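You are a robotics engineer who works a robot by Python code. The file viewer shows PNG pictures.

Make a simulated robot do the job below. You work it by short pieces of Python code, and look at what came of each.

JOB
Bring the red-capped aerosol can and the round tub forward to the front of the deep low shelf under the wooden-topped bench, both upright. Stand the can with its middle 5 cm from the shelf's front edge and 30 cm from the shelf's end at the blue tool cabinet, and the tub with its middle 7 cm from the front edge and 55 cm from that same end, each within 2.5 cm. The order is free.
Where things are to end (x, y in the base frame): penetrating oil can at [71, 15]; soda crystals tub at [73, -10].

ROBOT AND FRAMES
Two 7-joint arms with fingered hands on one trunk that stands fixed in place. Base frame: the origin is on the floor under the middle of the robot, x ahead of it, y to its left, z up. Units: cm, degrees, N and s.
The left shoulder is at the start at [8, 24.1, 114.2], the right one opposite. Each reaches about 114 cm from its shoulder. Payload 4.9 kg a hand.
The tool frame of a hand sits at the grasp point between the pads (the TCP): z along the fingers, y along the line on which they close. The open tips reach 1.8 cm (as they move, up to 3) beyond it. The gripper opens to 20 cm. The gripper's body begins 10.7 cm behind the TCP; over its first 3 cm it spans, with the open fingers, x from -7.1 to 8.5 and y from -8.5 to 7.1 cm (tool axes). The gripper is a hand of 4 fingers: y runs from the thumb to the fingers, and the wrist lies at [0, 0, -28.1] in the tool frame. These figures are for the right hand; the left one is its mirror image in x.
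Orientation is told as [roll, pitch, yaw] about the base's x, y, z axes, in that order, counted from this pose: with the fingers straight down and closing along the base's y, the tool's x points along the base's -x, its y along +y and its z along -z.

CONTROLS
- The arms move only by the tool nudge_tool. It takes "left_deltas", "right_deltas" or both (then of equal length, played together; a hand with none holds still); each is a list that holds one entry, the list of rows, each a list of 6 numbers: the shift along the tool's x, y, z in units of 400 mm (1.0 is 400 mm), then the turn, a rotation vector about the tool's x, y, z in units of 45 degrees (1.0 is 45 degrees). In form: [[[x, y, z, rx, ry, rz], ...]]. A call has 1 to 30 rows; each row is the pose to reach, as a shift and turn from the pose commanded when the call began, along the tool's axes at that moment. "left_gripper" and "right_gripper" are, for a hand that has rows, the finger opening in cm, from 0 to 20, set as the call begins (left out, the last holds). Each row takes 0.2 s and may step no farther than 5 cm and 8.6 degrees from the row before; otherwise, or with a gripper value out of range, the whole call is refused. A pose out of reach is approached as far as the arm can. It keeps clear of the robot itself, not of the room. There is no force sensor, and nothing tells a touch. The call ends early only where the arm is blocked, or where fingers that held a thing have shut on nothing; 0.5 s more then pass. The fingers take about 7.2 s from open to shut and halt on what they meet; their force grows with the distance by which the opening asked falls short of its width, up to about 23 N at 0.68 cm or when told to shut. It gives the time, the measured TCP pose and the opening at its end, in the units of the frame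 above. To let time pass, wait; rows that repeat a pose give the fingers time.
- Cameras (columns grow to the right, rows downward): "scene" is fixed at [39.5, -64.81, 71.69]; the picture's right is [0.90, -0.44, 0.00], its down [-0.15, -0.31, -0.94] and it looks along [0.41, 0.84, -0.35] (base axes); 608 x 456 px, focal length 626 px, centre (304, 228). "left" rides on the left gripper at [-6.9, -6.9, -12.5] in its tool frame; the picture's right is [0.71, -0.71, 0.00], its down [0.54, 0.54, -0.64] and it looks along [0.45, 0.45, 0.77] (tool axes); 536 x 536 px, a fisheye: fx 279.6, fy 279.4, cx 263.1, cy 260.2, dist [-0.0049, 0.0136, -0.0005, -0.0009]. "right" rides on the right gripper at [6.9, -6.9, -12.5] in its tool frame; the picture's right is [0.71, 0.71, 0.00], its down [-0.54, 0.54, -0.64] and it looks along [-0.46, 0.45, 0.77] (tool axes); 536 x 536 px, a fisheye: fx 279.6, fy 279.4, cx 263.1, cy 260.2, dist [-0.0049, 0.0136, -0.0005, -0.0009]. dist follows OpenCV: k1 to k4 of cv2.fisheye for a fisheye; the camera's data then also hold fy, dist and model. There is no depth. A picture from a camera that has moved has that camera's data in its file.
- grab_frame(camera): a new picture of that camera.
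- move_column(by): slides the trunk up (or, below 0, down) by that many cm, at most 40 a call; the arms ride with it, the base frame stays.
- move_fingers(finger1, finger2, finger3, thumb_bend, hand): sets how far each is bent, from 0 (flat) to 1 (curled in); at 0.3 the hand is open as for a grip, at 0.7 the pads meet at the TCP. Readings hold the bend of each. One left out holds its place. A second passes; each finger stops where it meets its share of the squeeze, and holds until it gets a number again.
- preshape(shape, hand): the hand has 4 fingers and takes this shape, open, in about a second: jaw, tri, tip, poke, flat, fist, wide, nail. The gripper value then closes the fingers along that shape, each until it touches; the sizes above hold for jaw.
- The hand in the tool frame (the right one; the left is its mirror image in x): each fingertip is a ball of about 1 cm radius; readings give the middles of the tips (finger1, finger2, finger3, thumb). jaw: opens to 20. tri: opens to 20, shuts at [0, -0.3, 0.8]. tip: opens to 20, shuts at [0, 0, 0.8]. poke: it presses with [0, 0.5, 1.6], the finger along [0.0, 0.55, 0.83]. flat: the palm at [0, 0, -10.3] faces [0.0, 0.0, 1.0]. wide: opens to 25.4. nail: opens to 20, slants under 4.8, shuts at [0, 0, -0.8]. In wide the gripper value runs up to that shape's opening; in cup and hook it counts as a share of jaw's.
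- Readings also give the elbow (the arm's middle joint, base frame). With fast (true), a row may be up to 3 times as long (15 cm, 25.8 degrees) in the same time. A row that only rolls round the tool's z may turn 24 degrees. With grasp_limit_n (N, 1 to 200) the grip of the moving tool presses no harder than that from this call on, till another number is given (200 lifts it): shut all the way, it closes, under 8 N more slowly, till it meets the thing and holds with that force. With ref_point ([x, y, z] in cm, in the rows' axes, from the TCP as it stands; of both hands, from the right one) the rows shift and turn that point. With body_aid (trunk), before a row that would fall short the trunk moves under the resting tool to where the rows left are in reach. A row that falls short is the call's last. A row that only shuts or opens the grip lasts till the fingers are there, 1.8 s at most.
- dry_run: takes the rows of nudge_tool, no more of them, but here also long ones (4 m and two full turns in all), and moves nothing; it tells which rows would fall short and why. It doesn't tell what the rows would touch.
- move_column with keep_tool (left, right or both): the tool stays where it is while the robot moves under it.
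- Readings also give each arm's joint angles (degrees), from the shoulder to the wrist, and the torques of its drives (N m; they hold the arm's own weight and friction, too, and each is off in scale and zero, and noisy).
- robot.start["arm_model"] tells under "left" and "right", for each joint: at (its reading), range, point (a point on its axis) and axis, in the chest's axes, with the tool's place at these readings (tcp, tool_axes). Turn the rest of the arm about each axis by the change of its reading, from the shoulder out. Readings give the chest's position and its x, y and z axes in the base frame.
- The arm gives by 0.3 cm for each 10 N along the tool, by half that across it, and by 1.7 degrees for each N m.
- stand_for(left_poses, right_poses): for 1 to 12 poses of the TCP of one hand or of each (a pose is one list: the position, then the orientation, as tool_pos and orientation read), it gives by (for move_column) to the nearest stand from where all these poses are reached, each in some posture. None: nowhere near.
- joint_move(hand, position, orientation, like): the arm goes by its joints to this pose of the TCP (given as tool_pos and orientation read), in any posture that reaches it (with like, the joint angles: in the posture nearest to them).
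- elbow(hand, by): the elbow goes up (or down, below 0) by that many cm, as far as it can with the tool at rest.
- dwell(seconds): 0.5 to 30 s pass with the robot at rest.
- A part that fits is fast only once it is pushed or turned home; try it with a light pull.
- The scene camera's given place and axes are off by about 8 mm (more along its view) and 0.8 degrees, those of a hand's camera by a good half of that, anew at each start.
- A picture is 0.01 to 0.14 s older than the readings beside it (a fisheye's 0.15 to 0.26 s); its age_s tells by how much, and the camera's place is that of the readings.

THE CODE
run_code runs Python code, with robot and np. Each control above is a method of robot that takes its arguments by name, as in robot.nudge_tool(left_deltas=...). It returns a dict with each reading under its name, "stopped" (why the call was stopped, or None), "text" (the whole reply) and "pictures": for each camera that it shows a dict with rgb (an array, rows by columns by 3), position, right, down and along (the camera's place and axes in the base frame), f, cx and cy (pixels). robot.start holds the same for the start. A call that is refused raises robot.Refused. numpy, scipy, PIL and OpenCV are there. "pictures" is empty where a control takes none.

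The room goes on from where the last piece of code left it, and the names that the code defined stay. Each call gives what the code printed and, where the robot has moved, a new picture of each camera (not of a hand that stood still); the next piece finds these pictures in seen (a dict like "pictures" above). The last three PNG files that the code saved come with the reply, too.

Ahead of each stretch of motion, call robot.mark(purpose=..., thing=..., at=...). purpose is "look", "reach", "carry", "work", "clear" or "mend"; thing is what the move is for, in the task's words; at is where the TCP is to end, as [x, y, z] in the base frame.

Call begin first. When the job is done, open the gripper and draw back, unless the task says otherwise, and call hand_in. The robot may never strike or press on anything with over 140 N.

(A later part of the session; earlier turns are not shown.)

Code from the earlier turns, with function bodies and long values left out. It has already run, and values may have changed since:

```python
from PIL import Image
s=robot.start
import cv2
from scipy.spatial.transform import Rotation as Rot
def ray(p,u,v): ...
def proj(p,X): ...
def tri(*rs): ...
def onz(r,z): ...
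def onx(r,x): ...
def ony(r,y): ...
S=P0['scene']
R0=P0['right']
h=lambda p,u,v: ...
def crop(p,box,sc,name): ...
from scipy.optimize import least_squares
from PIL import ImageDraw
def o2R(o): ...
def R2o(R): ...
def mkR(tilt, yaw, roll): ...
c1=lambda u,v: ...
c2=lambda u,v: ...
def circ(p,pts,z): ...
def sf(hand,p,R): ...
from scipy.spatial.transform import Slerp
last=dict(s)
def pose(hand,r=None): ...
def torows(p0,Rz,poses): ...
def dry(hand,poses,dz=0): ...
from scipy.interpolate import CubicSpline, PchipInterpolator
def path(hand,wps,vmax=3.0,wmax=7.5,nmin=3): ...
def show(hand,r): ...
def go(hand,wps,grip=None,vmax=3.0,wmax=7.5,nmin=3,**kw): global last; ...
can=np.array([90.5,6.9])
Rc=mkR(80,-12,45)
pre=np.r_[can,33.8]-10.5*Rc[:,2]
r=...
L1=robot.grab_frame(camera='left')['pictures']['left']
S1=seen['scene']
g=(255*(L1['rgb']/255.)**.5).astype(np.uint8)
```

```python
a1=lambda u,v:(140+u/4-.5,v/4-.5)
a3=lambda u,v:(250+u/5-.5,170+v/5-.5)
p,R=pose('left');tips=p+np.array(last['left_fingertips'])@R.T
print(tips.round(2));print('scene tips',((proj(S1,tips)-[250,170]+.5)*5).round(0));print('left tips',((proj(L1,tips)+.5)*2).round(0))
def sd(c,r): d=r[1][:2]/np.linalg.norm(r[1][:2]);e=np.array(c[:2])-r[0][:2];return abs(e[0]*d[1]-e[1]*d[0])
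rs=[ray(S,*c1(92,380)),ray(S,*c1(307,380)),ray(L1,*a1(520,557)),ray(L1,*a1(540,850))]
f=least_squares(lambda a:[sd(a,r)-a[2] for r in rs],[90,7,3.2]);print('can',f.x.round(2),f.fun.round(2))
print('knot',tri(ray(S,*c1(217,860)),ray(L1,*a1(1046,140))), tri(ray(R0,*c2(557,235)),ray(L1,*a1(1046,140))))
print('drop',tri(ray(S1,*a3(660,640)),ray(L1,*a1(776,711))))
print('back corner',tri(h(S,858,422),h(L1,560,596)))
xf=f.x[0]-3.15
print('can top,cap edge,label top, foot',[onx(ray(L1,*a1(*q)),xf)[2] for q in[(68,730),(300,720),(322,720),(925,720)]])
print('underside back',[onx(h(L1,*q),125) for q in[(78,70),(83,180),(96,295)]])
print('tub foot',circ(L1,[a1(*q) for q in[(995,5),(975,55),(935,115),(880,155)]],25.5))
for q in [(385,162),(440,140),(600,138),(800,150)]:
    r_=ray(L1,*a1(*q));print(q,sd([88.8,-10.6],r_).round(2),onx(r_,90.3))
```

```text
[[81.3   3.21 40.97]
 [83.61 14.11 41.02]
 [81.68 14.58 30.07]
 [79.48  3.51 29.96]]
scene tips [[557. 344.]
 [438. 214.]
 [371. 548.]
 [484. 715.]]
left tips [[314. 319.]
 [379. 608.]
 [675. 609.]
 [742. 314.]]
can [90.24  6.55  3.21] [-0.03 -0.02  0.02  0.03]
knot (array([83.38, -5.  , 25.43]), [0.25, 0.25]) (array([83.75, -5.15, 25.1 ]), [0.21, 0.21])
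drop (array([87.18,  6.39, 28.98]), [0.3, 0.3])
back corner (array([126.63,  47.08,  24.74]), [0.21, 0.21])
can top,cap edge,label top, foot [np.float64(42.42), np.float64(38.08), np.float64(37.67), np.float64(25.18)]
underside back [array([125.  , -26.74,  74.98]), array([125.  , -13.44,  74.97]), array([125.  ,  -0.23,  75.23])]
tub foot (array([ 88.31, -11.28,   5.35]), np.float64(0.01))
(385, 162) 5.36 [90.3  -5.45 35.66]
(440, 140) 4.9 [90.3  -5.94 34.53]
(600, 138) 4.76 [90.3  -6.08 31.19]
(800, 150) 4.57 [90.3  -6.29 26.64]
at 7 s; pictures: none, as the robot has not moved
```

```python
can=np.array([90.1,6.6]);Rc=mkR(82,-12,45)
gp=np.r_[can,32.8]-0.7*Rc[:,2]
mid=gp-5*Rc[:,2]
robot.mark(purpose='reach',thing='red-capped aerosol can',at=[*map(float,gp.round(1))])
print(dry('left',[(mid,Rc),(gp,Rc)])['text'])
r=go('left',[(mid,Rc),(gp,Rc)],grip=13.2,vmax=1.8)
L2=robot.grab_frame(camera='left')['pictures']['left'];S2=robot.grab_frame(camera='scene')['pictures']['scene']
crop(S2,(300,170,490,340),5,'c3.png')
```

```text
every row is in reach
left fingertips at the last pose, as now bent (base frame): [[89.4, 1.0, 38.3], [91.8, 11.9, 38.3], [90.3, 12.2, 27.2], [88.0, 1.2, 27.2]]
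6 rows
{'stopped': None, 'time_s': 9.1, 'left_tool_pos': [89.03, 6.8, 32.8], 'left_orientation': [78.9, -44.5, -94.4], 'left_grip_width': 13.18, 'left_shape': 'jaw', 'left_bend': [0.44, 0.44, 0.44, 0.44], 'left_fingertips': [[-7.59, 0.0, 0.83], [-0.02, 7.63, 0.77], [7.68, 0.05, 0.74], [-0.02, -7.64, 0.77]], 'left_joint angles': [-32.9, 22.7, 39.8, 45.8, -45.3, 20.1, 71.7], 'left_joint torques': [-0.45, 25.46, -2.36, 12.62, 0.43, 1.84, 0.08], 'left_elbow': [26.47, 15.39, 58.05], "left joints allow a turn about the tool's z of": [250.0, -160.0], 'trunk travel left (down, up)': [0.0, 84.0], 'chest position': [0.4, -0.16, 98.22]}
at 9 s; pictures: scene, left, c3.png
```

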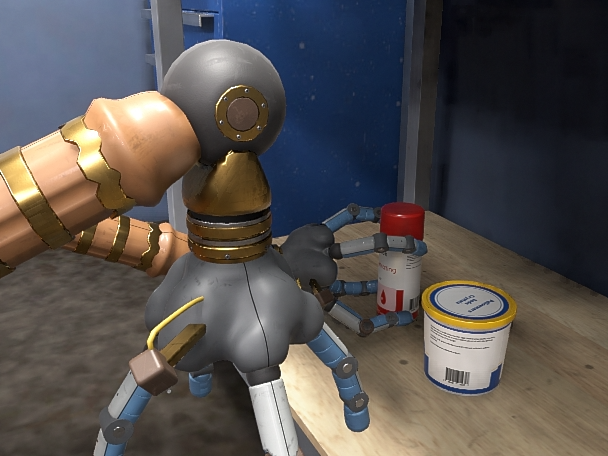

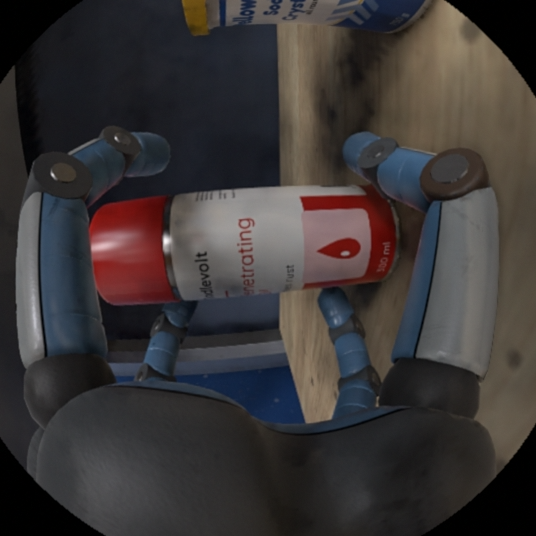

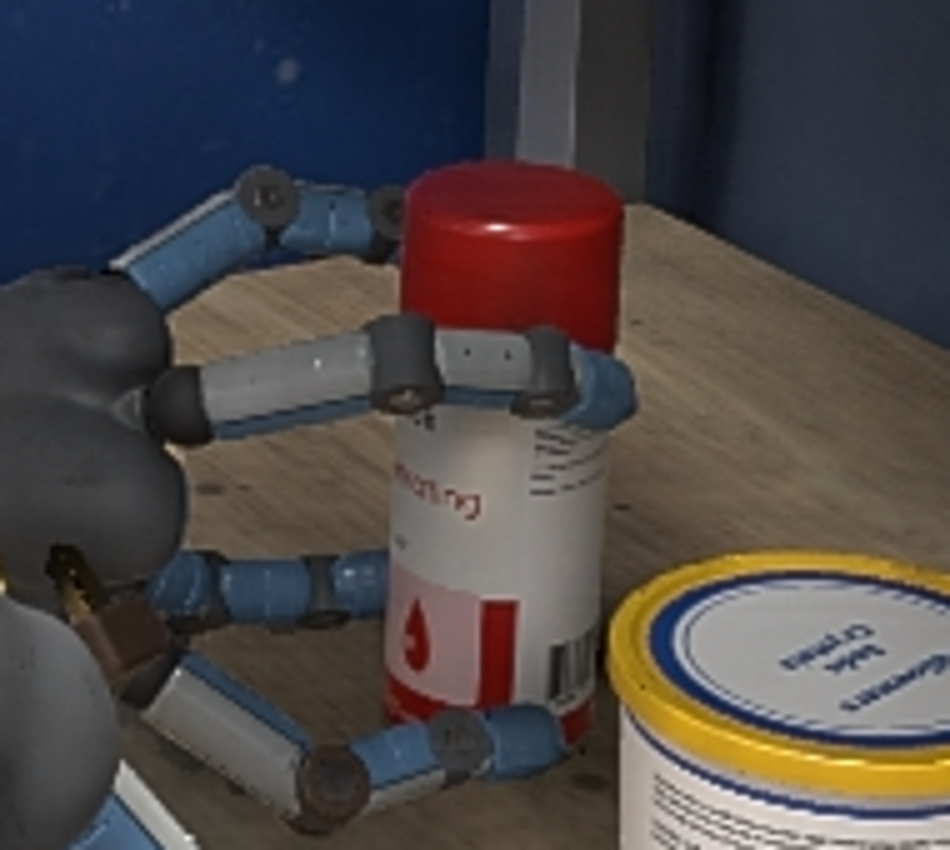

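```python
Image.fromarray((255*(L2['rgb']/255.)**.6).astype(np.uint8)).crop((80,100,420,340)).resize((1020,720),Image.BICUBIC).save('c2.png')
rs2=[ray(L2,250,187),ray(L2,250,295.5)]
f=least_squares(lambda a:[sd(a,r)-a[2] for r in rs+rs2],[90,7,3.2]);print('can',f.x.round(2),f.fun.round(2))
f2=least_squares(lambda a:[sd(a,r)-a[2] for r in rs[2:]+rs2],[90,7,3.2]);print('can',f2.x.round(2),f2.fun.round(2))
p,R=pose('left');tips=p+np.array(last['left_fingertips'])@R.T;print(tips.round(2),tips.mean(0))
print('scene tips',((proj(S2,tips)-[300,170]+.5)*5).round(0));print('left tips',((proj(L2,tips)-[80,100]+.5)*3).round(0))
```

```text
can [90.23  6.56  3.22] [-0.05 -0.02  0.02  0.    0.    0.04]
can [90.1   6.53  3.22] [-0. -0.  0.  0.]
[[89.42  1.23 38.01]
 [91.64 11.74 38.05]
 [90.18 12.14 27.35]
 [87.9   1.5  27.36]] [89.78578858  6.65245921 32.69147422]
scene tips [[590. 420.]
 [449. 290.]
 [389. 605.]
 [519. 764.]]
left tips [[231. 186.]
 [326. 611.]
 [765. 614.]
 [859. 184.]]
at 9 s; pictures: c2.png
```

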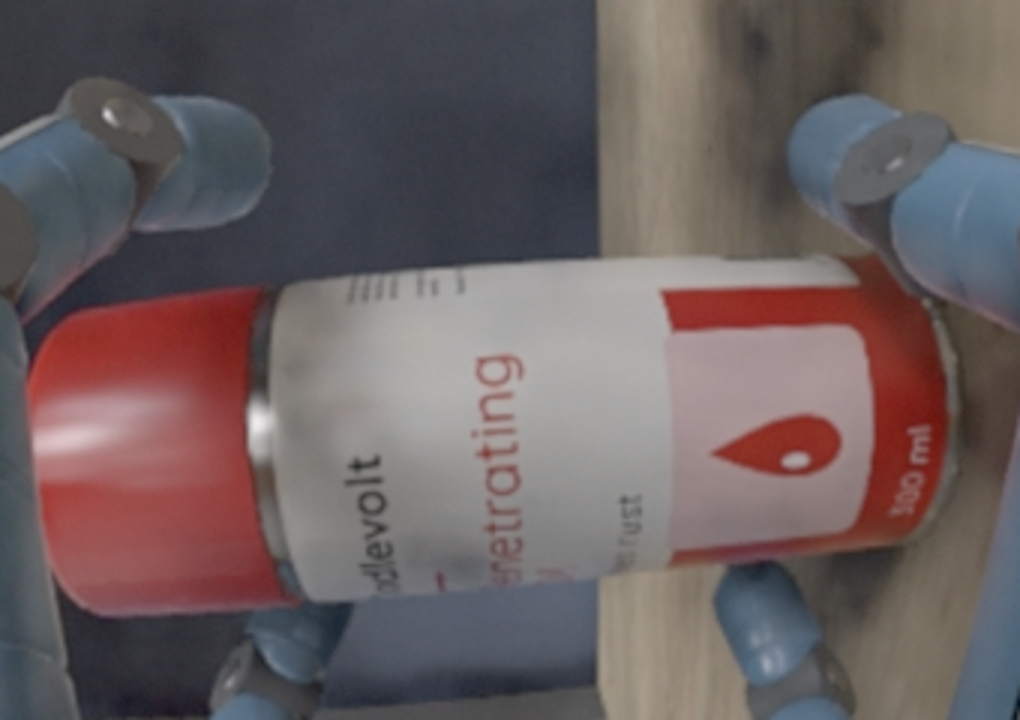

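```python
rows=[[0,0,0.3/40,0,0,0]]+[[0,0,0.6/40,0,0,0]]*8
r=robot.nudge_tool(left_deltas=[rows],left_gripper=0,grasp_limit_n=18);last.update(r);show('left',r)
```

```text
{'stopped': None, 'time_s': 11.4, 'left_tool_pos': [89.62, 6.61, 32.63], 'left_orientation': [78.8, -44.6, -94.3], 'left_grip_width': 8.94, 'left_shape': 'jaw', 'left_bend': [0.55, 0.49, 0.49, 0.54], 'left_fingertips': [[-4.85, -0.06, 0.68], [0.14, 6.08, 0.79], [6.32, 0.23, 0.74], [0.04, -4.87, 0.72]], 'left_joint angles': [-32.1, 23.9, 39.9, 44.0, -45.5, 20.8, 70.8], 'left_joint torques': [-0.09, 26.11, -2.28, 12.74, 0.36, 1.94, 0.14], 'left_elbow': [27.08, 15.2, 58.58], "left joints allow a turn about the tool's z of": [250.0, -150.0], 'trunk travel left (down, up)': [0.0, 84.0], 'chest position': [0.41, -0.16, 98.21]}
at 11 s; pictures: scene, left
```

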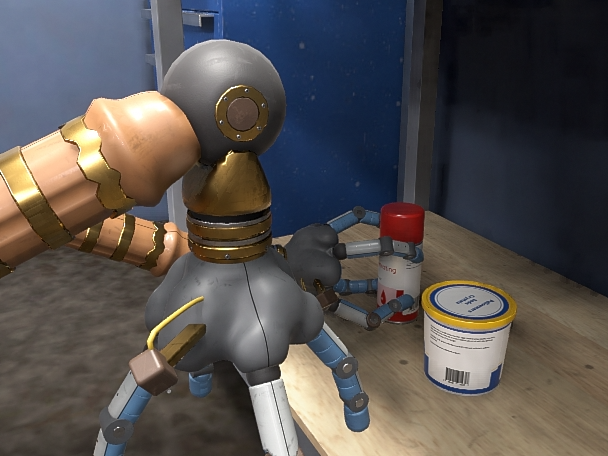

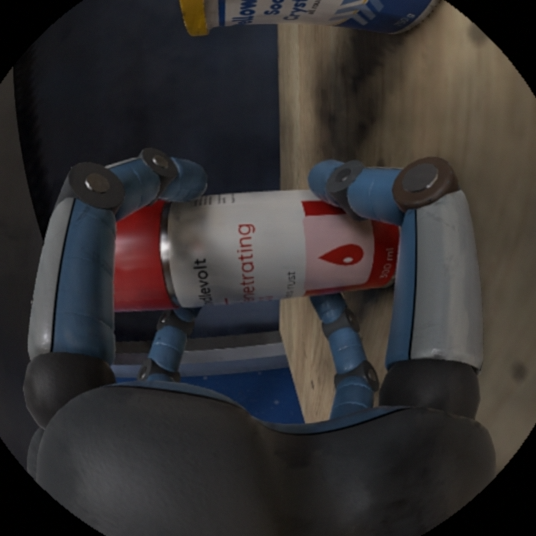

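```python
L3=seen['left']
pg,Rg=pose('left');off=np.array([90.3,6.95])-pg[:2]
pl=np.r_[np.array([71.1,15])-off,pg[2]]
robot.mark(purpose='carry',thing='red-capped aerosol can',at=[*map(float,pl.round(1))])
d=pl-pg
w=[(pg+.04*d+[0,0,1.8],Rg),(pg+.5*d+[0,0,2.6],Rg),(pg+.95*d+[0,0,1.9],Rg),(pl+[0,0,1.0],Rg)]
print(dry('left',w)['text'])
r=go('left',w,vmax=2.2)
```

```text
every row is in reach
left fingertips at the last pose, as now bent (base frame): [[70.8, 11.0, 37.0], [72.7, 18.7, 37.8], [71.5, 19.1, 29.4], [70.0, 11.2, 30.2]]
12 rows
{'stopped': None, 'time_s': 14.2, 'left_tool_pos': [70.41, 14.68, 33.77], 'left_orientation': [78.9, -44.7, -94.4], 'left_grip_width': 8.44, 'left_shape': 'jaw', 'left_bend': [0.58, 0.52, 0.5, 0.55], 'left_fingertips': [[-4.23, -0.26, 0.57], [0.34, 5.42, 0.7], [6.03, 0.48, 0.74], [0.06, -4.61, 0.68]], 'left_joint angles': [-36.2, -10.4, 23.6, 82.8, 0.9, 8.9, 48.4], 'left_joint torques': [-0.93, 11.47, 3.0, 16.16, 0.03, 2.94, 0.02], 'left_elbow': [5.52, 28.08, 53.52], "left joints allow a turn about the tool's z of": [230.0, -180.0], 'trunk travel left (down, up)': [0.0, 84.0], 'chest position': [0.23, 0.08, 98.18]}
at 14 s; pictures: scene, left
```

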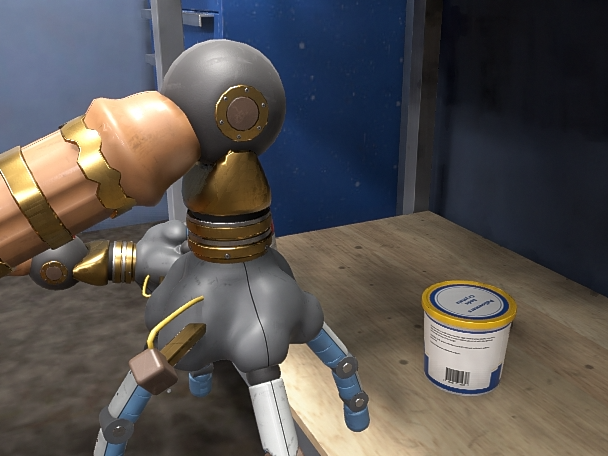

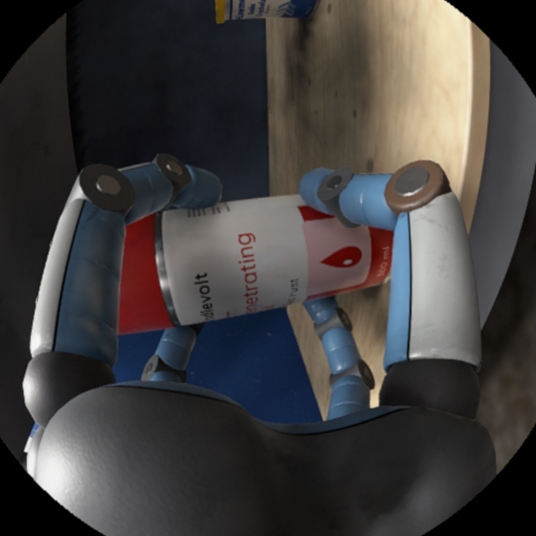

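```python
L4=robot.grab_frame(camera='left')['pictures']['left']
def gcrop(p,box,sc,name,g=.6):
    im=Image.fromarray((255*(p['rgb']/255.)**g).astype(np.uint8)).crop(box);im=im.resize((im.width*sc,im.height*sc),Image.BICUBIC);im.save(name);return im
gcrop(L3,(100,150,420,350),4,'c1.png');gcrop(L4,(100,150,420,350),4,'c2.png')
R4=robot.grab_frame(camera='right')['pictures']['right'];gcrop(R4,(220,320,420,440),5,'c3.png',.9)
```

```text
at 14 s; pictures: c1.png, c2.png, c3.png
```

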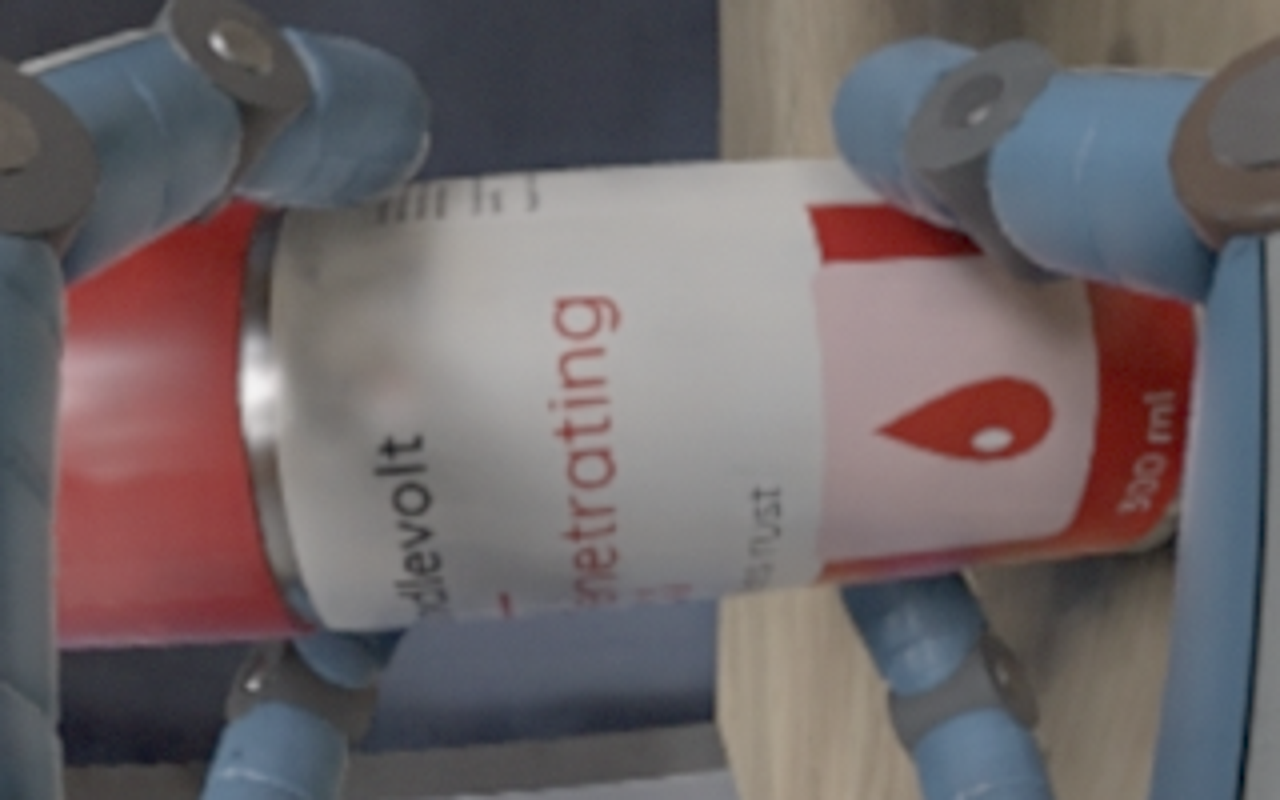

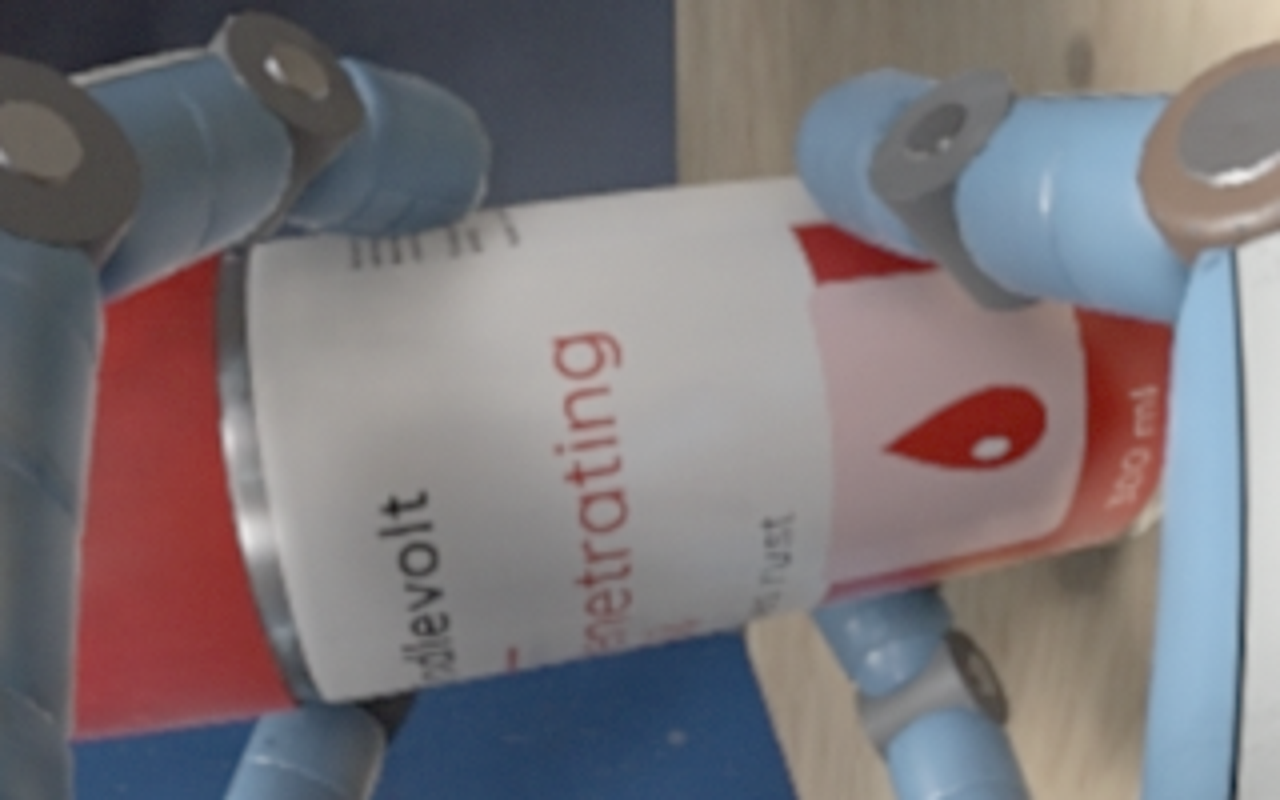

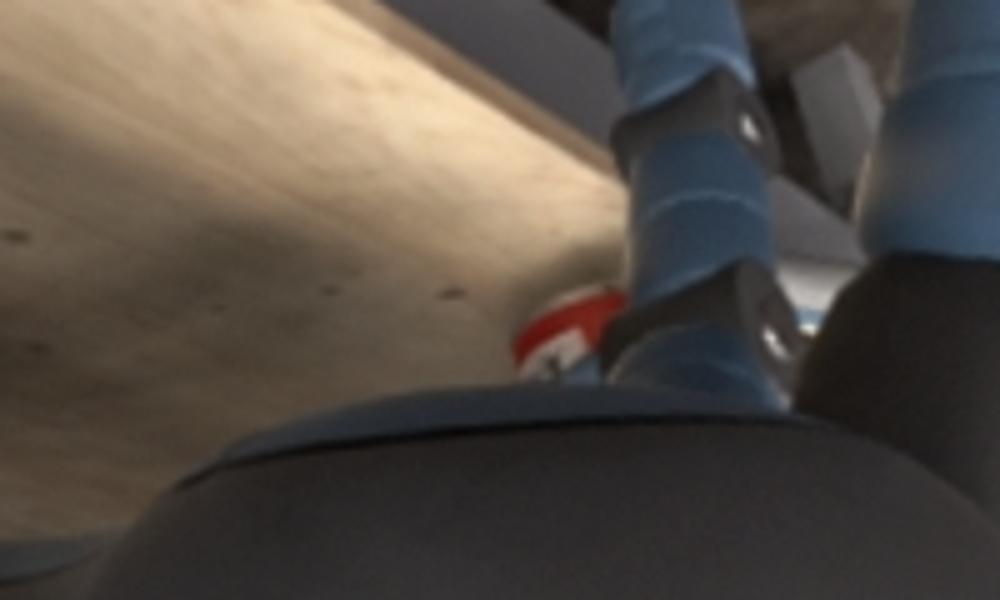

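```python
b=lambda u,v:(100+u/4-.5,150+v/4-.5)
m3=[(991,440),(876,431),(806,206),(822,263),(532,208),(385,218),(400,440),(765,492),(510,597),(1158,394),(822,563),(558,298),(1132,510)]
m4=[(993,449),(885,450),(792,229),(815,284),(514,244),(355,266),(405,497),(778,518),(517,650),(1143,390),(830,583),(556,338),(1121,498)]
s3=[(450,178),(600,168),(800,160),(100,646),(450,624),(700,599),(1050,561)]
s4=[(500,208),(650,190),(780,178),(100,740),(450,682),(700,636),(1050,560)]
rc=3.21
def cyl_res(c,ax,rays):
    out=[]
    for o,d in rays:
        n=np.cross(ax,d);n/=np.linalg.norm(n);out.append(abs((c-o)@n)-rc)
    return out
def axv(a,b_): v=np.array([a,b_,1.]);return v/np.linalg.norm(v)
r3=[ray(L3,*b(*q)) for q in s3];r4=[ray(L4,*b(*q)) for q in s4]
f3=least_squares(lambda a:cyl_res(np.r_[a[:2],33],axv(*a[2:]),r3),[90,7,0,0]);print('before',f3.x[:2].round(2),np.degrees(f3.x[2:]).round(1),f3.fun.round(2))
f4=least_squares(lambda a:cyl_res(np.r_[a[:2],34],axv(*a[2:]),r4),[71,15,0,0]);print('now',f4.x[:2].round(2),np.degrees(f4.x[2:]).round(1),f4.fun.round(2))
c3=least_squares(lambda a:cyl_res(np.r_[a[:2],33],axv(0,0),r3),[90,7]).x
def hit(r_,c):
    o,d=r_;e=o[:2]-c;A=d[:2]@d[:2];B=e@d[:2];C=e@e-rc**2;return o+d*(-B-np.sqrt(max(B*B-A*C,0)))/A
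X=np.array([hit(ray(L3,*b(*q)),c3) for q in m3])-np.r_[c3,25.2]
def res(a):
    Rr=Rot.from_rotvec(a[3:]).as_matrix()
    return np.r_[(proj(L4,X@Rr.T+a[:3])-np.array([b(*q) for q in m4])).ravel(),18*np.array(cyl_res(a[:3],Rr[:,2],r4))]
fp=least_squares(res,[71,15,26,0,0,0]);print(c3,fp.x[:3].round(2),np.degrees(fp.x[3:]).round(1),np.abs(fp.fun).max().round(2))
print('edge',[onz(ray(L4,*q),25.2) for q in[(470,40),(471,100),(466,160)]])
```

```text
before [90.25  6.62] [-0.5 -0.9] [-0.    0.   -0.    0.01  0.01 -0.03  0.01]
now [70.27 14.82] [-7.6  0.5] [-0.    0.01 -0.    0.02 -0.03 -0.01  0.02]
[90.26686814  6.62677753] [71.3  14.73 26.78] [-1.  -7.6  1.5] 1.68
edge [array([65.39,  2.88, 25.2 ]), array([65.33,  5.71, 25.2 ]), array([65.3 ,  8.44, 25.2 ])]
at 14 s; pictures: none, as the robot has not moved
```

```python
p,R=pose('left');foot=fp.x[:3]
dR=Rot.from_rotvec(np.radians([0.8,7.5,0])).as_matrix()
tgt=np.array([71.0,14.9,25.1])
pn=tgt+dR@(p-foot);Rn=dR@R
robot.mark(purpose='carry',thing='red-capped aerosol can',at=[*map(float,pn.round(1))])
r=go('left',[(pn+[0,0,.6],Rn),(pn,Rn)],vmax=0.6,wmax=3)
L5=robot.grab_frame(camera='left')['pictures']['left'];gcrop(L5,(100,150,420,350),4,'c2.png')
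R5=robot.grab_frame(camera='right')['pictures']['right'];gcrop(R5,(220,320,420,440),5,'c3.png',.9);print(pn,R2o(Rn))
```

```text
5 rows
{'stopped': None, 'time_s': 15.7, 'left_tool_pos': [71.24, 14.72, 32.4], 'left_orientation': [68.3, -43.8, -87.0], 'left_grip_width': 8.44, 'left_shape': 'jaw', 'left_bend': [0.58, 0.52, 0.5, 0.55], 'left_fingertips': [[-4.2, -0.2, 0.61], [0.37, 5.52, 0.74], [6.03, 0.48, 0.74], [-0.02, -4.54, 0.66]], 'left_joint angles': [-44.0, -10.3, 30.5, 85.3, 0.4, -1.8, 51.0], 'left_joint torques': [-0.63, 5.53, 2.78, 11.49, 0.12, 0.91, -0.07], 'left_elbow': [6.34, 29.02, 53.81], "left joints allow a turn about the tool's z of": [330.0, -200.0], 'trunk travel left (down, up)': [0.0, 84.0], 'chest position': [0.19, 0.07, 98.19]}
[71.02807659 14.7554805  32.15021189] [ 68.39200512 -43.99212313 -87.04433408]
at 16 s; pictures: scene, left, c2.png, c3.png
```

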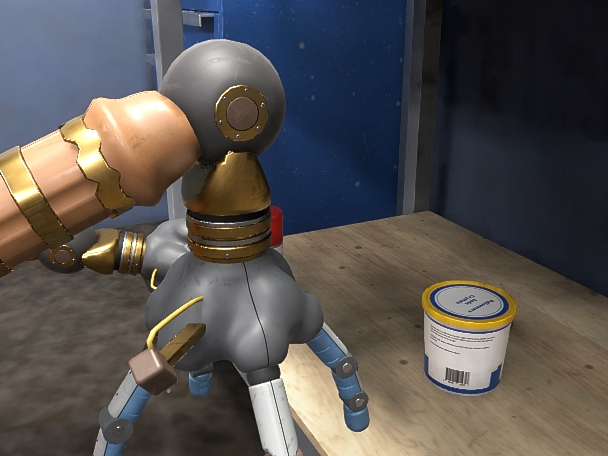

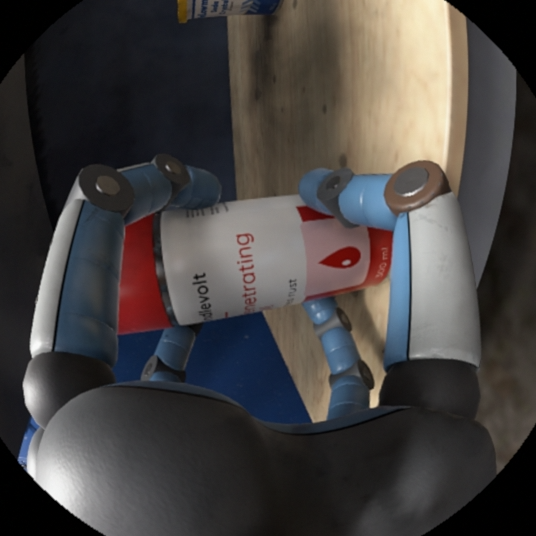

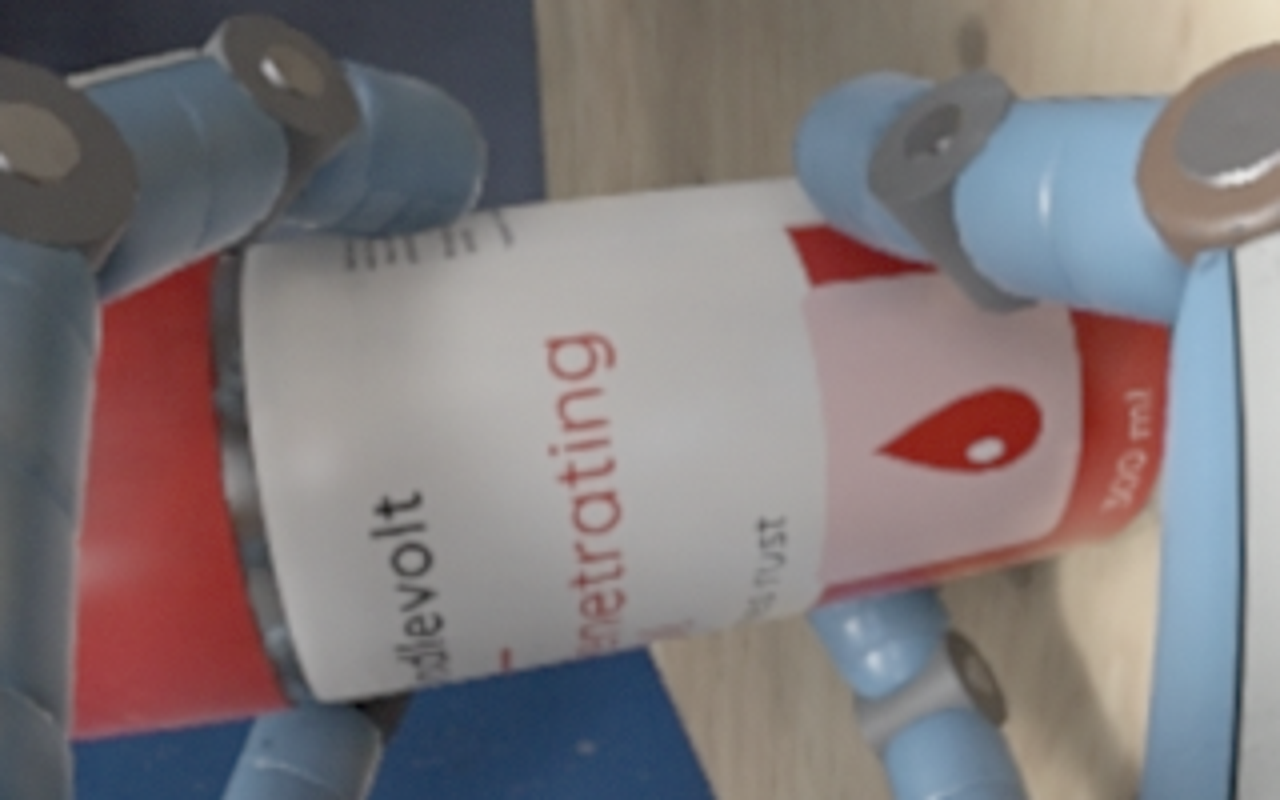

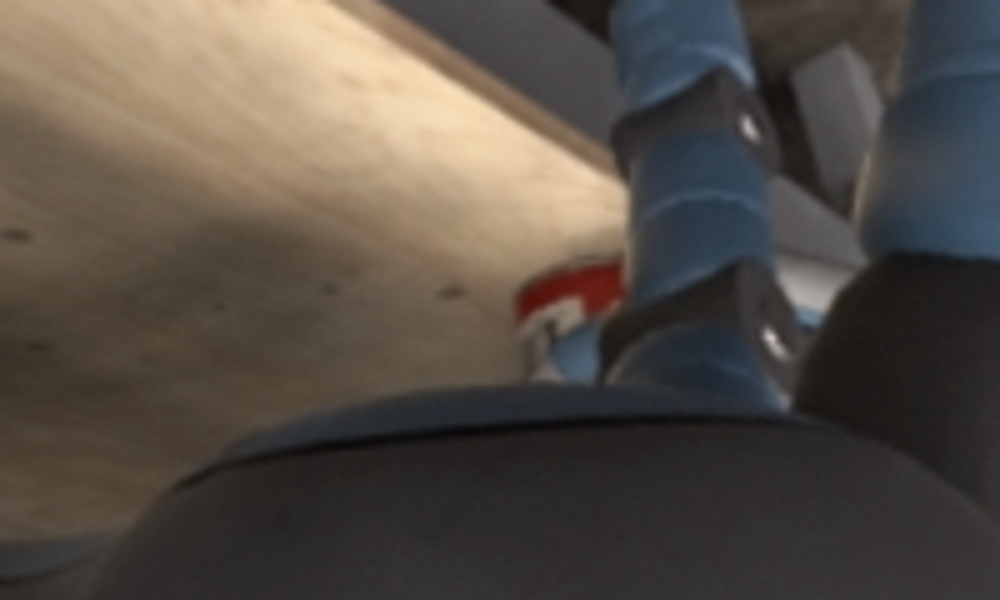

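```python
p,R=pose('left');hd=np.array([np.cos(np.radians(12)),-np.sin(np.radians(12)),0])
w=[(p-5.5*hd+[0,.2,1.5],R),(p-12*hd+[0,2.5,5],R)]
print(dry('left',w)['text'])
robot.mark(purpose='clear',thing='red-capped aerosol can',at=[*map(float,w[-1][0].round(1))])
r=robot.nudge_tool(left_deltas=[[[0]*6]],left_gripper=13.6);last.update(r);show('left',r)
if r['left_grip_width']>12.5:
    r=go('left',w,grip=15,vmax=2.2)
```

```text
every row is in reach
left fingertips at the last pose, as now bent (base frame): [[59.9, 16.4, 39.8], [61.8, 23.5, 40.4], [59.9, 24.2, 33.1], [58.4, 16.6, 33.9]]
{'stopped': None, 'time_s': 17.4, 'left_tool_pos': [71.08, 14.81, 32.26], 'left_orientation': [68.3, -43.7, -87.1], 'left_grip_width': 13.85, 'left_shape': 'jaw', 'left_bend': [0.43, 0.42, 0.41, 0.43], 'left_fingertips': [[-7.68, -0.04, 0.79], [0.01, 7.86, 0.82], [8.13, -0.05, 0.81], [-0.01, -7.7, 0.8]], 'left_joint angles': [-43.7, -10.2, 30.3, 85.0, 0.2, -1.6, 50.9], 'left_joint torques': [-0.81, 9.24, 3.01, 14.39, 0.04, 1.95, 0.08], 'left_elbow': [6.23, 28.6, 53.76], "left joints allow a turn about the tool's z of": [330.0, -200.0], 'trunk travel left (down, up)': [0.0, 84.0], 'chest position': [0.21, 0.08, 98.18]}
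7 rows
{'stopped': None, 'time_s': 19.2, 'left_tool_pos': [59.47, 19.69, 37.29], 'left_orientation': [68.4, -43.9, -87.1], 'left_grip_width': 14.84, 'left_shape': 'jaw', 'left_bend': [0.4, 0.4, 0.4, 0.4], 'left_fingertips': [[-8.4, -0.02, 0.81], [0.03, 8.44, 0.86], [8.39, 0.04, 0.79], [-0.04, -8.52, 0.9]], 'left_joint angles': [-30.6, -27.1, 18.0, 105.0, 1.5, -4.4, 52.8], 'left_joint torques': [-0.03, 1.12, 3.41, 14.02, 0.05, 1.94, 0.05], 'left_elbow': [-5.77, 33.51, 56.51], "left joints allow a turn about the tool's z of": [330.0, -200.0], 'trunk travel left (down, up)': [0.0, 84.0], 'chest position': [0.23, 0.12, 98.16]}
at 19 s; pictures: scene, left
```

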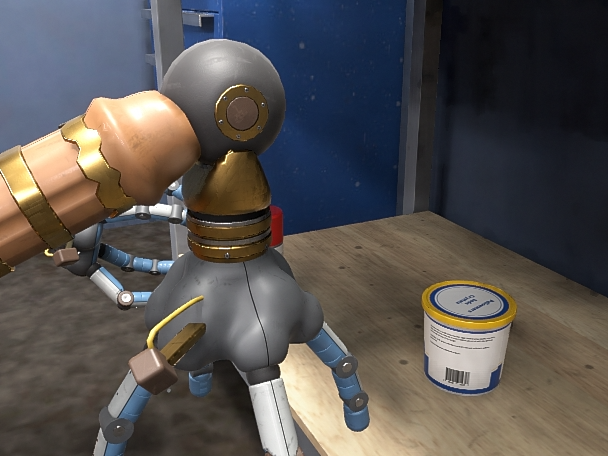

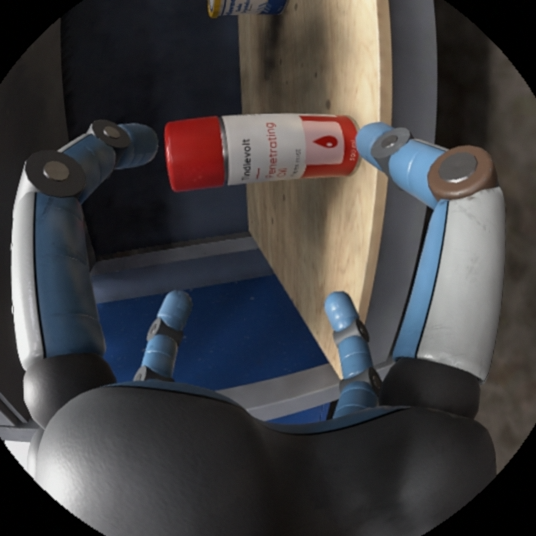

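```python
L6=robot.grab_frame(camera='left')['pictures']['left']
gcrop(L6,(0,340,110,500),6,'c1.png',.6);gcrop(L6,(140,0,440,220),4,'c2.png',.8)
```

```text
at 19 s; pictures: c1.png, c2.png
```

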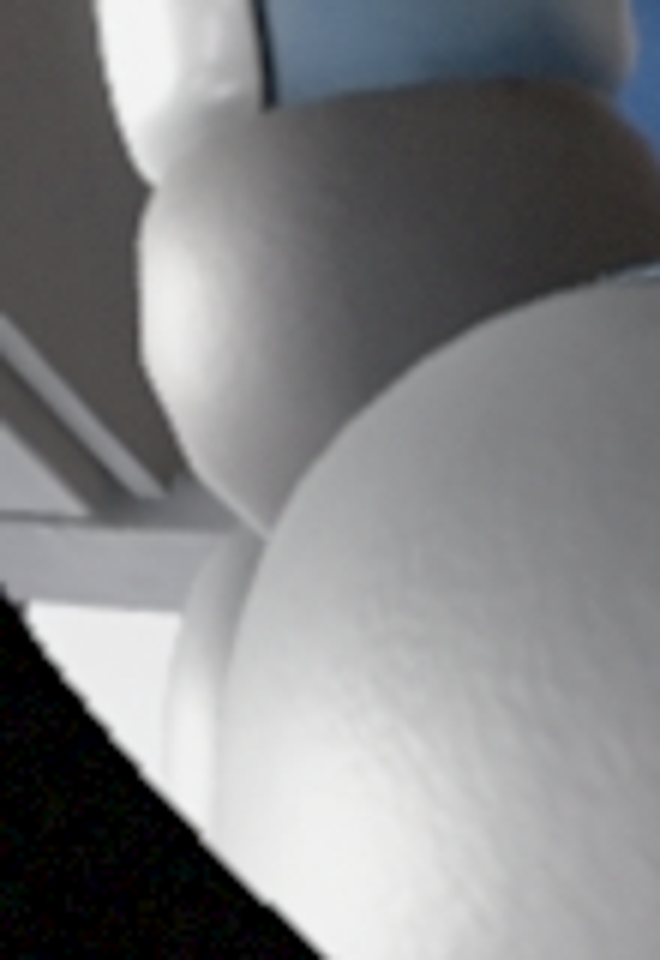

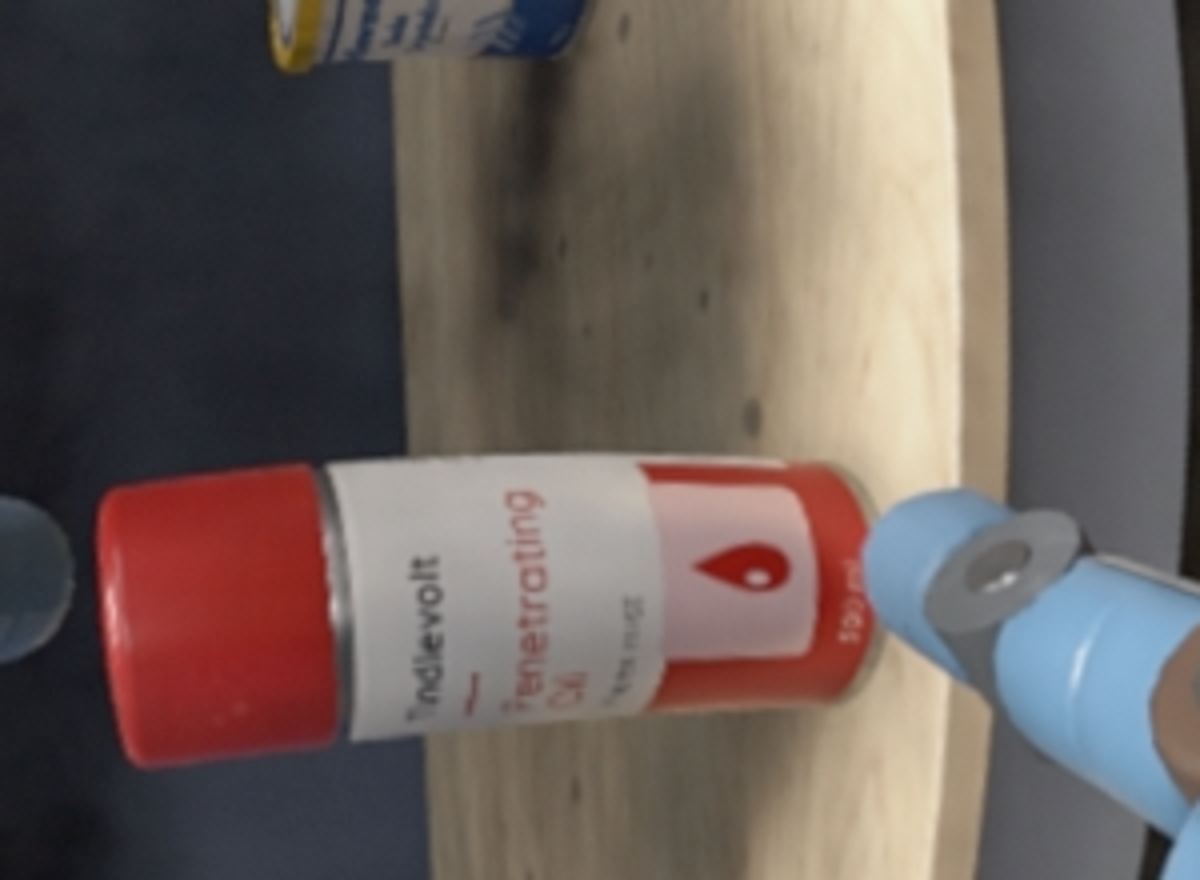

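```python
e=lambda u,v:(u/6-.5,340+v/6-.5)
print('rail',[(ony(ray(L6,*e(*q)),45.3),onx(ray(L6,*e(*q)),66.5)) for q in[(90,516),(135,497),(165,495),(60,523)]])
r6=[ray(L6,*a1(*q)) for q in[(350,464),(550,454),(780,461),(370,740),(600,718),(800,706)]]
f6=least_squares(lambda a:cyl_res(np.r_[a[:2],33],axv(*a[2:]),r6),[71,15,0,0]);print('can',f6.x[:2].round(2),np.degrees(f6.x[2:]).round(1))
print('edge',[onz(ray(L6,*a1(*q)),25.2) for q in[(947,20),(962,350),(935,860)]])
print('foot',circ(L6,[a1(*q) for q in[(825,462),(858,482),(876,515),(884,640),(866,680),(838,703)]],25.2))
print('knot',tri(ray(L6,*a1(624,27)),ray(L1,*a1(1046,140)),ray(L2,470,53),ray(R0,*c2(557,235)),ray(R5,220+15/5-.5,320+235/5-.5)), onz(ray(S,*c1(217,860)),25.2))
# calibrate scene rotation from known fingertips
obs=[([81.3,3.21,40.97],a3(565,312)),([83.61,14.11,41.02],a3(445,183)),([81.68,14.58,30.07],a3(375,525)),([79.48,3.51,29.96],a3(488,692))]
p,R=pose('right',s);t0=p+np.array(s['right_fingertips'])@R.T;print((proj(S,t0)*2+.5).round(0))
p,R=pose('left',s);t1=p+np.array(s['left_fingertips'])@R.T;print((proj(S,t1)*2+.5).round(0))
```

```text
rail [(array([66.25, 45.3 , 75.79]), array([66.5 , 45.7 , 76.22])), (array([66.92, 45.3 , 74.35]), array([66.5 , 44.67, 73.7 ])), (array([67.01, 45.3 , 73.29]), array([66.5 , 44.52, 72.51])), (array([65.97, 45.3 , 76.84]), array([66.5 , 46.15, 77.78]))]
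can [71.23 15.07] [-0.5 -0.3]
edge [array([65.37,  1.66, 25.2 ]), array([65.38,  9.35, 25.2 ]), array([65.45, 20.85, 25.2 ])]
foot (array([71.17, 15.07,  3.21]), np.float64(0.02))
knot (array([83.9 , -4.92, 24.79]), [0.32, 0.36, 0.77, 0.31, 0.08]) [83.94 -4.42 25.2 ]
[[144. 634.]
 [375. 473.]
 [723. 519.]
 [588. 719.]]
[[398. 263.]
 [215. 248.]
 [ 71. 290.]
 [277. 308.]]
at 19 s; pictures: none, as the robot has not moved
```

```python
tub=np.array([88.6,-10.9])
for roll in (45,-45): print(roll,(mkR(0,0,roll)@[6.9,-6.9,-12.5]).round(1))
roll=45 if (mkR(0,0,45)@[6.9,-6.9,0])[0]<-9 else -45
Rt=mkR(15,9,roll);gt=np.r_[tub,31.3]-0.8*Rt[:,2]
Wp=[(np.array([69,-16.5,38.3]),mkR(16,6,roll*.62)),(np.array([84.8,-11.6,37.8]),mkR(24,9,roll))]
def fingers(p,R,rt):
    pts=[]
    for d in ([1,0],[0,1],[-1,0],[0,-1]):
        J=np.array([[rt,.8],[rt+.25*(9-rt)+.4,-1.8],[7+.22*rt,-5.9],[5.9,-10.1]])
        for i in range(3):
            for t in np.linspace(0,1,6):
                q=J[i]*(1-t)+J[i+1]*t;pts.append([d[0]*q[0],d[1]*q[0],q[1]])
    return p+np.array(pts)@R.T
def clr(Q,c,r,zt):
    dr=np.linalg.norm(Q[:,:2]-c,axis=1)-r;dz=Q[:,2]-zt
    return (np.where((dr>0)&(dz>0),np.hypot(dr,dz),np.maximum(dr,dz))-1.15).min()
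for p,R in path('right',Wp+[(gt,Rt)]):
    Q=fingers(p,R,9.5);print(p.round(1),'wrist',(p-28.1*R[:,2]).round(1),'tub',clr(Q,tub,5.8,35.9).round(1),'can',clr(Q,[71.2,15],3.3,42.5).round(1),'low',(Q[:,2].min()-1.1).round(1))
print(dry('right',Wp+[(gt,Rt),(gt+[-1,0,2],Rt),(gt+[-15.6,.9,2],Rt),(gt+[-15.6,.9,0],Rt)])['text'])
```

```text
45 [-9.8  0.  12.5]
-45 [ 0.  -9.8 12.5]
[ 53.9 -24.8  37.1] wrist [ 53.4 -25.   65.2] tub 21.9 can 30.1 low 35.1
[ 56.  -23.4  37.4] wrist [ 54.5 -23.8  65.5] tub 19.7 can 27.7 low 35.0
[ 58.7 -21.7  37.7] wrist [ 55.9 -22.4  65.7] tub 16.9 can 24.9 low 34.9
[ 61.5 -20.1  38. ] wrist [ 57.3 -20.9  65.8] tub 14.3 can 22.4 low 34.8
[ 64.3 -18.6  38.2] wrist [ 58.8 -19.5  65.7] tub 11.8 can 20.3 low 34.6
[ 67.1 -17.3  38.3] wrist [ 60.3 -18.2  65.5] tub 9.5 can 18.7 low 34.3
[ 70.  -16.1  38.3] wrist [ 62.1 -17.   65.2] tub 7.4 can 17.8 low 34.1
[ 73.2 -14.9  38.3] wrist [ 64.6 -16.1  65. ] tub 5.2 can 17.5 low 33.9
[ 76.6 -13.8  38.2] wrist [ 67.3 -15.2  64.7] tub 3.7 can 17.8 low 33.8
[ 79.8 -12.9  38.1] wrist [ 69.8 -14.4  64.3] tub 2.8 can 18.4 low 33.6
[ 82.7 -12.1  38. ] wrist [ 72.1 -13.8  63.9] tub 2.8 can 17.5 low 33.4
[ 85.1 -11.5  37.7] wrist [ 74.1 -13.3  63.5] tub 2.9 can 17.2 low 33.2
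[ 86.9 -11.2  35.6] wrist [ 77.8 -12.6  62.1] tub 1.6 can 17.4 low 31.5
[ 87.9 -11.   33.3] wrist [ 80.1 -12.2  60.2] tub 1.9 can 17.6 low 29.5
[ 88.4 -10.9  32.1] wrist [ 81.2 -12.1  59.2] tub 1.9 can 17.7 low 28.5
every row is in reach
right fingertips at the last pose, as now bent (base frame): [[64.3, -3.6, 29.4], [79.0, -1.3, 33.4], [81.4, -16.5, 33.5], [66.7, -18.9, 29.4]]
at 19 s; pictures: scene
```

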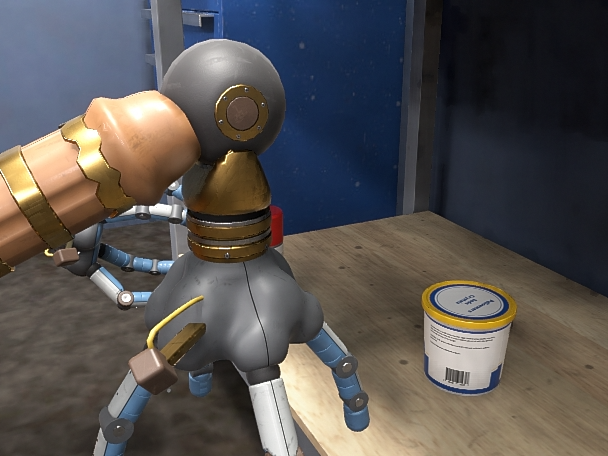

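```python
Wp=[(np.array([68,-16.8,37.6]),mkR(21,6,roll*.6)),(np.array([85.4,-11.4,37.8]),mkR(24,9,roll))]
robot.mark(purpose='reach',thing='round tub',at=[*map(float,gt.round(1))])
r=go('right',Wp,grip=17.5)
```

```text
12 rows
{'stopped': None, 'time_s': 22.5, 'right_tool_pos': [85.35, -11.5, 37.77], 'right_orientation': [17.5, -17.0, -38.5], 'right_grip_width': 17.49, 'right_shape': 'jaw', 'right_bend': [0.35, 0.35, 0.35, 0.35], 'right_fingertips': [[9.66, -0.04, 0.87], [0.02, 9.75, 0.86], [-9.68, 0.01, 0.77], [0.09, -9.71, 0.86]], 'right_joint angles': [-3.6, 29.1, -9.2, 70.3, 2.9, -74.7, -41.6], 'right_joint torques': [0.32, 41.92, 0.66, 14.76, -0.13, 1.17, -0.11], 'right_elbow': [33.02, -21.85, 61.26], "right joints allow a turn about the tool's z of": [280.0, -190.0], 'trunk travel left (down, up)': [0.0, 84.0], 'chest position': [0.34, 0.08, 98.24]}
at 23 s; pictures: scene, right
```

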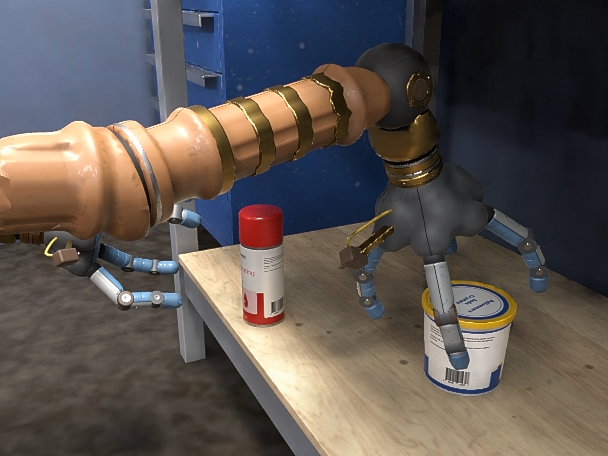

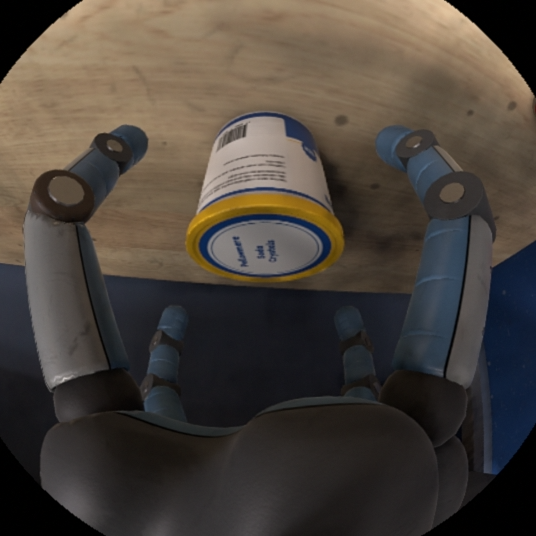

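```python
R7=robot.grab_frame(camera='right')['pictures']['right'];S7=seen['scene']
im=R7['rgb'].astype(int);m=((im[...,0]-im[...,2]>60)&(im[...,2]<0.33*im[...,0])).astype(np.uint8);m[:180]=0;m[300:]=0;m[:,:170]=0;m[:,360:]=0
hull=cv2.convexHull(np.argwhere(m)[:,::-1].astype(np.int32))[:,0]
far=[q for q in hull if q[1]>243];near=[q for q in hull if q[1]<225]
for z in(35.3,35.6,35.9,36.2): print(z,circ(R7,far,z),circ(R7,near,z-1.2))
for z in(25,25.3):print(circ(R7,[(215,140),(226,122),(245,113),(265,111),(288,115),(305,126),(314,142)],z))
p,R=pose('right');tips=p+np.array(last['right_fingertips'])@R.T;print(proj(R7,tips).round(0),proj(S7,tips).round(0))
I=gcrop(R7,(90,80,440,350),3,'c1.png',.8);D=ImageDraw.Draw(I)
th=np.linspace(0,2*np.pi,60)
for z,rr in((25.2,4.8),(35.8,5.75)):
    for q in (proj(R7,np.c_[tub[0]+rr*np.cos(th),tub[1]+rr*np.sin(th),0*th+z])-[90,80]+.5)*3: D.ellipse([q[0]-2,q[1]-2,q[0]+2,q[1]+2],fill='red')
for q in (proj(R7,tips)-[90,80]+.5)*3: D.ellipse([q[0]-3,q[1]-3,q[0]+3,q[1]+3],fill='lime')
I.save('c1.png')
```

```text
35.3 (array([ 90.33, -10.52,   5.97]), np.float64(0.11)) (array([ 90.93, -10.42,   6.26]), np.float64(0.04))
35.6 (array([ 89.76, -10.61,   5.79]), np.float64(0.11)) (array([ 90.4 , -10.5 ,   6.08]), np.float64(0.04))
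35.9 (array([ 89.18, -10.7 ,   5.61]), np.float64(0.11)) (array([ 89.87, -10.59,   5.91]), np.float64(0.04))
36.2 (array([ 88.6 , -10.8 ,   5.43]), np.float64(0.1)) (array([ 89.34, -10.68,   5.74]), np.float64(0.04))
(array([ 89.34, -10.76,   4.79]), np.float64(0.08))
(array([ 89.09, -10.8 ,   4.72]), np.float64(0.08))
[[396. 135.]
 [351. 314.]
 [175. 314.]
 [127. 135.]] [[376. 316.]
 [448. 252.]
 [537. 288.]
 [459. 364.]]
at 23 s; pictures: c1.png
```

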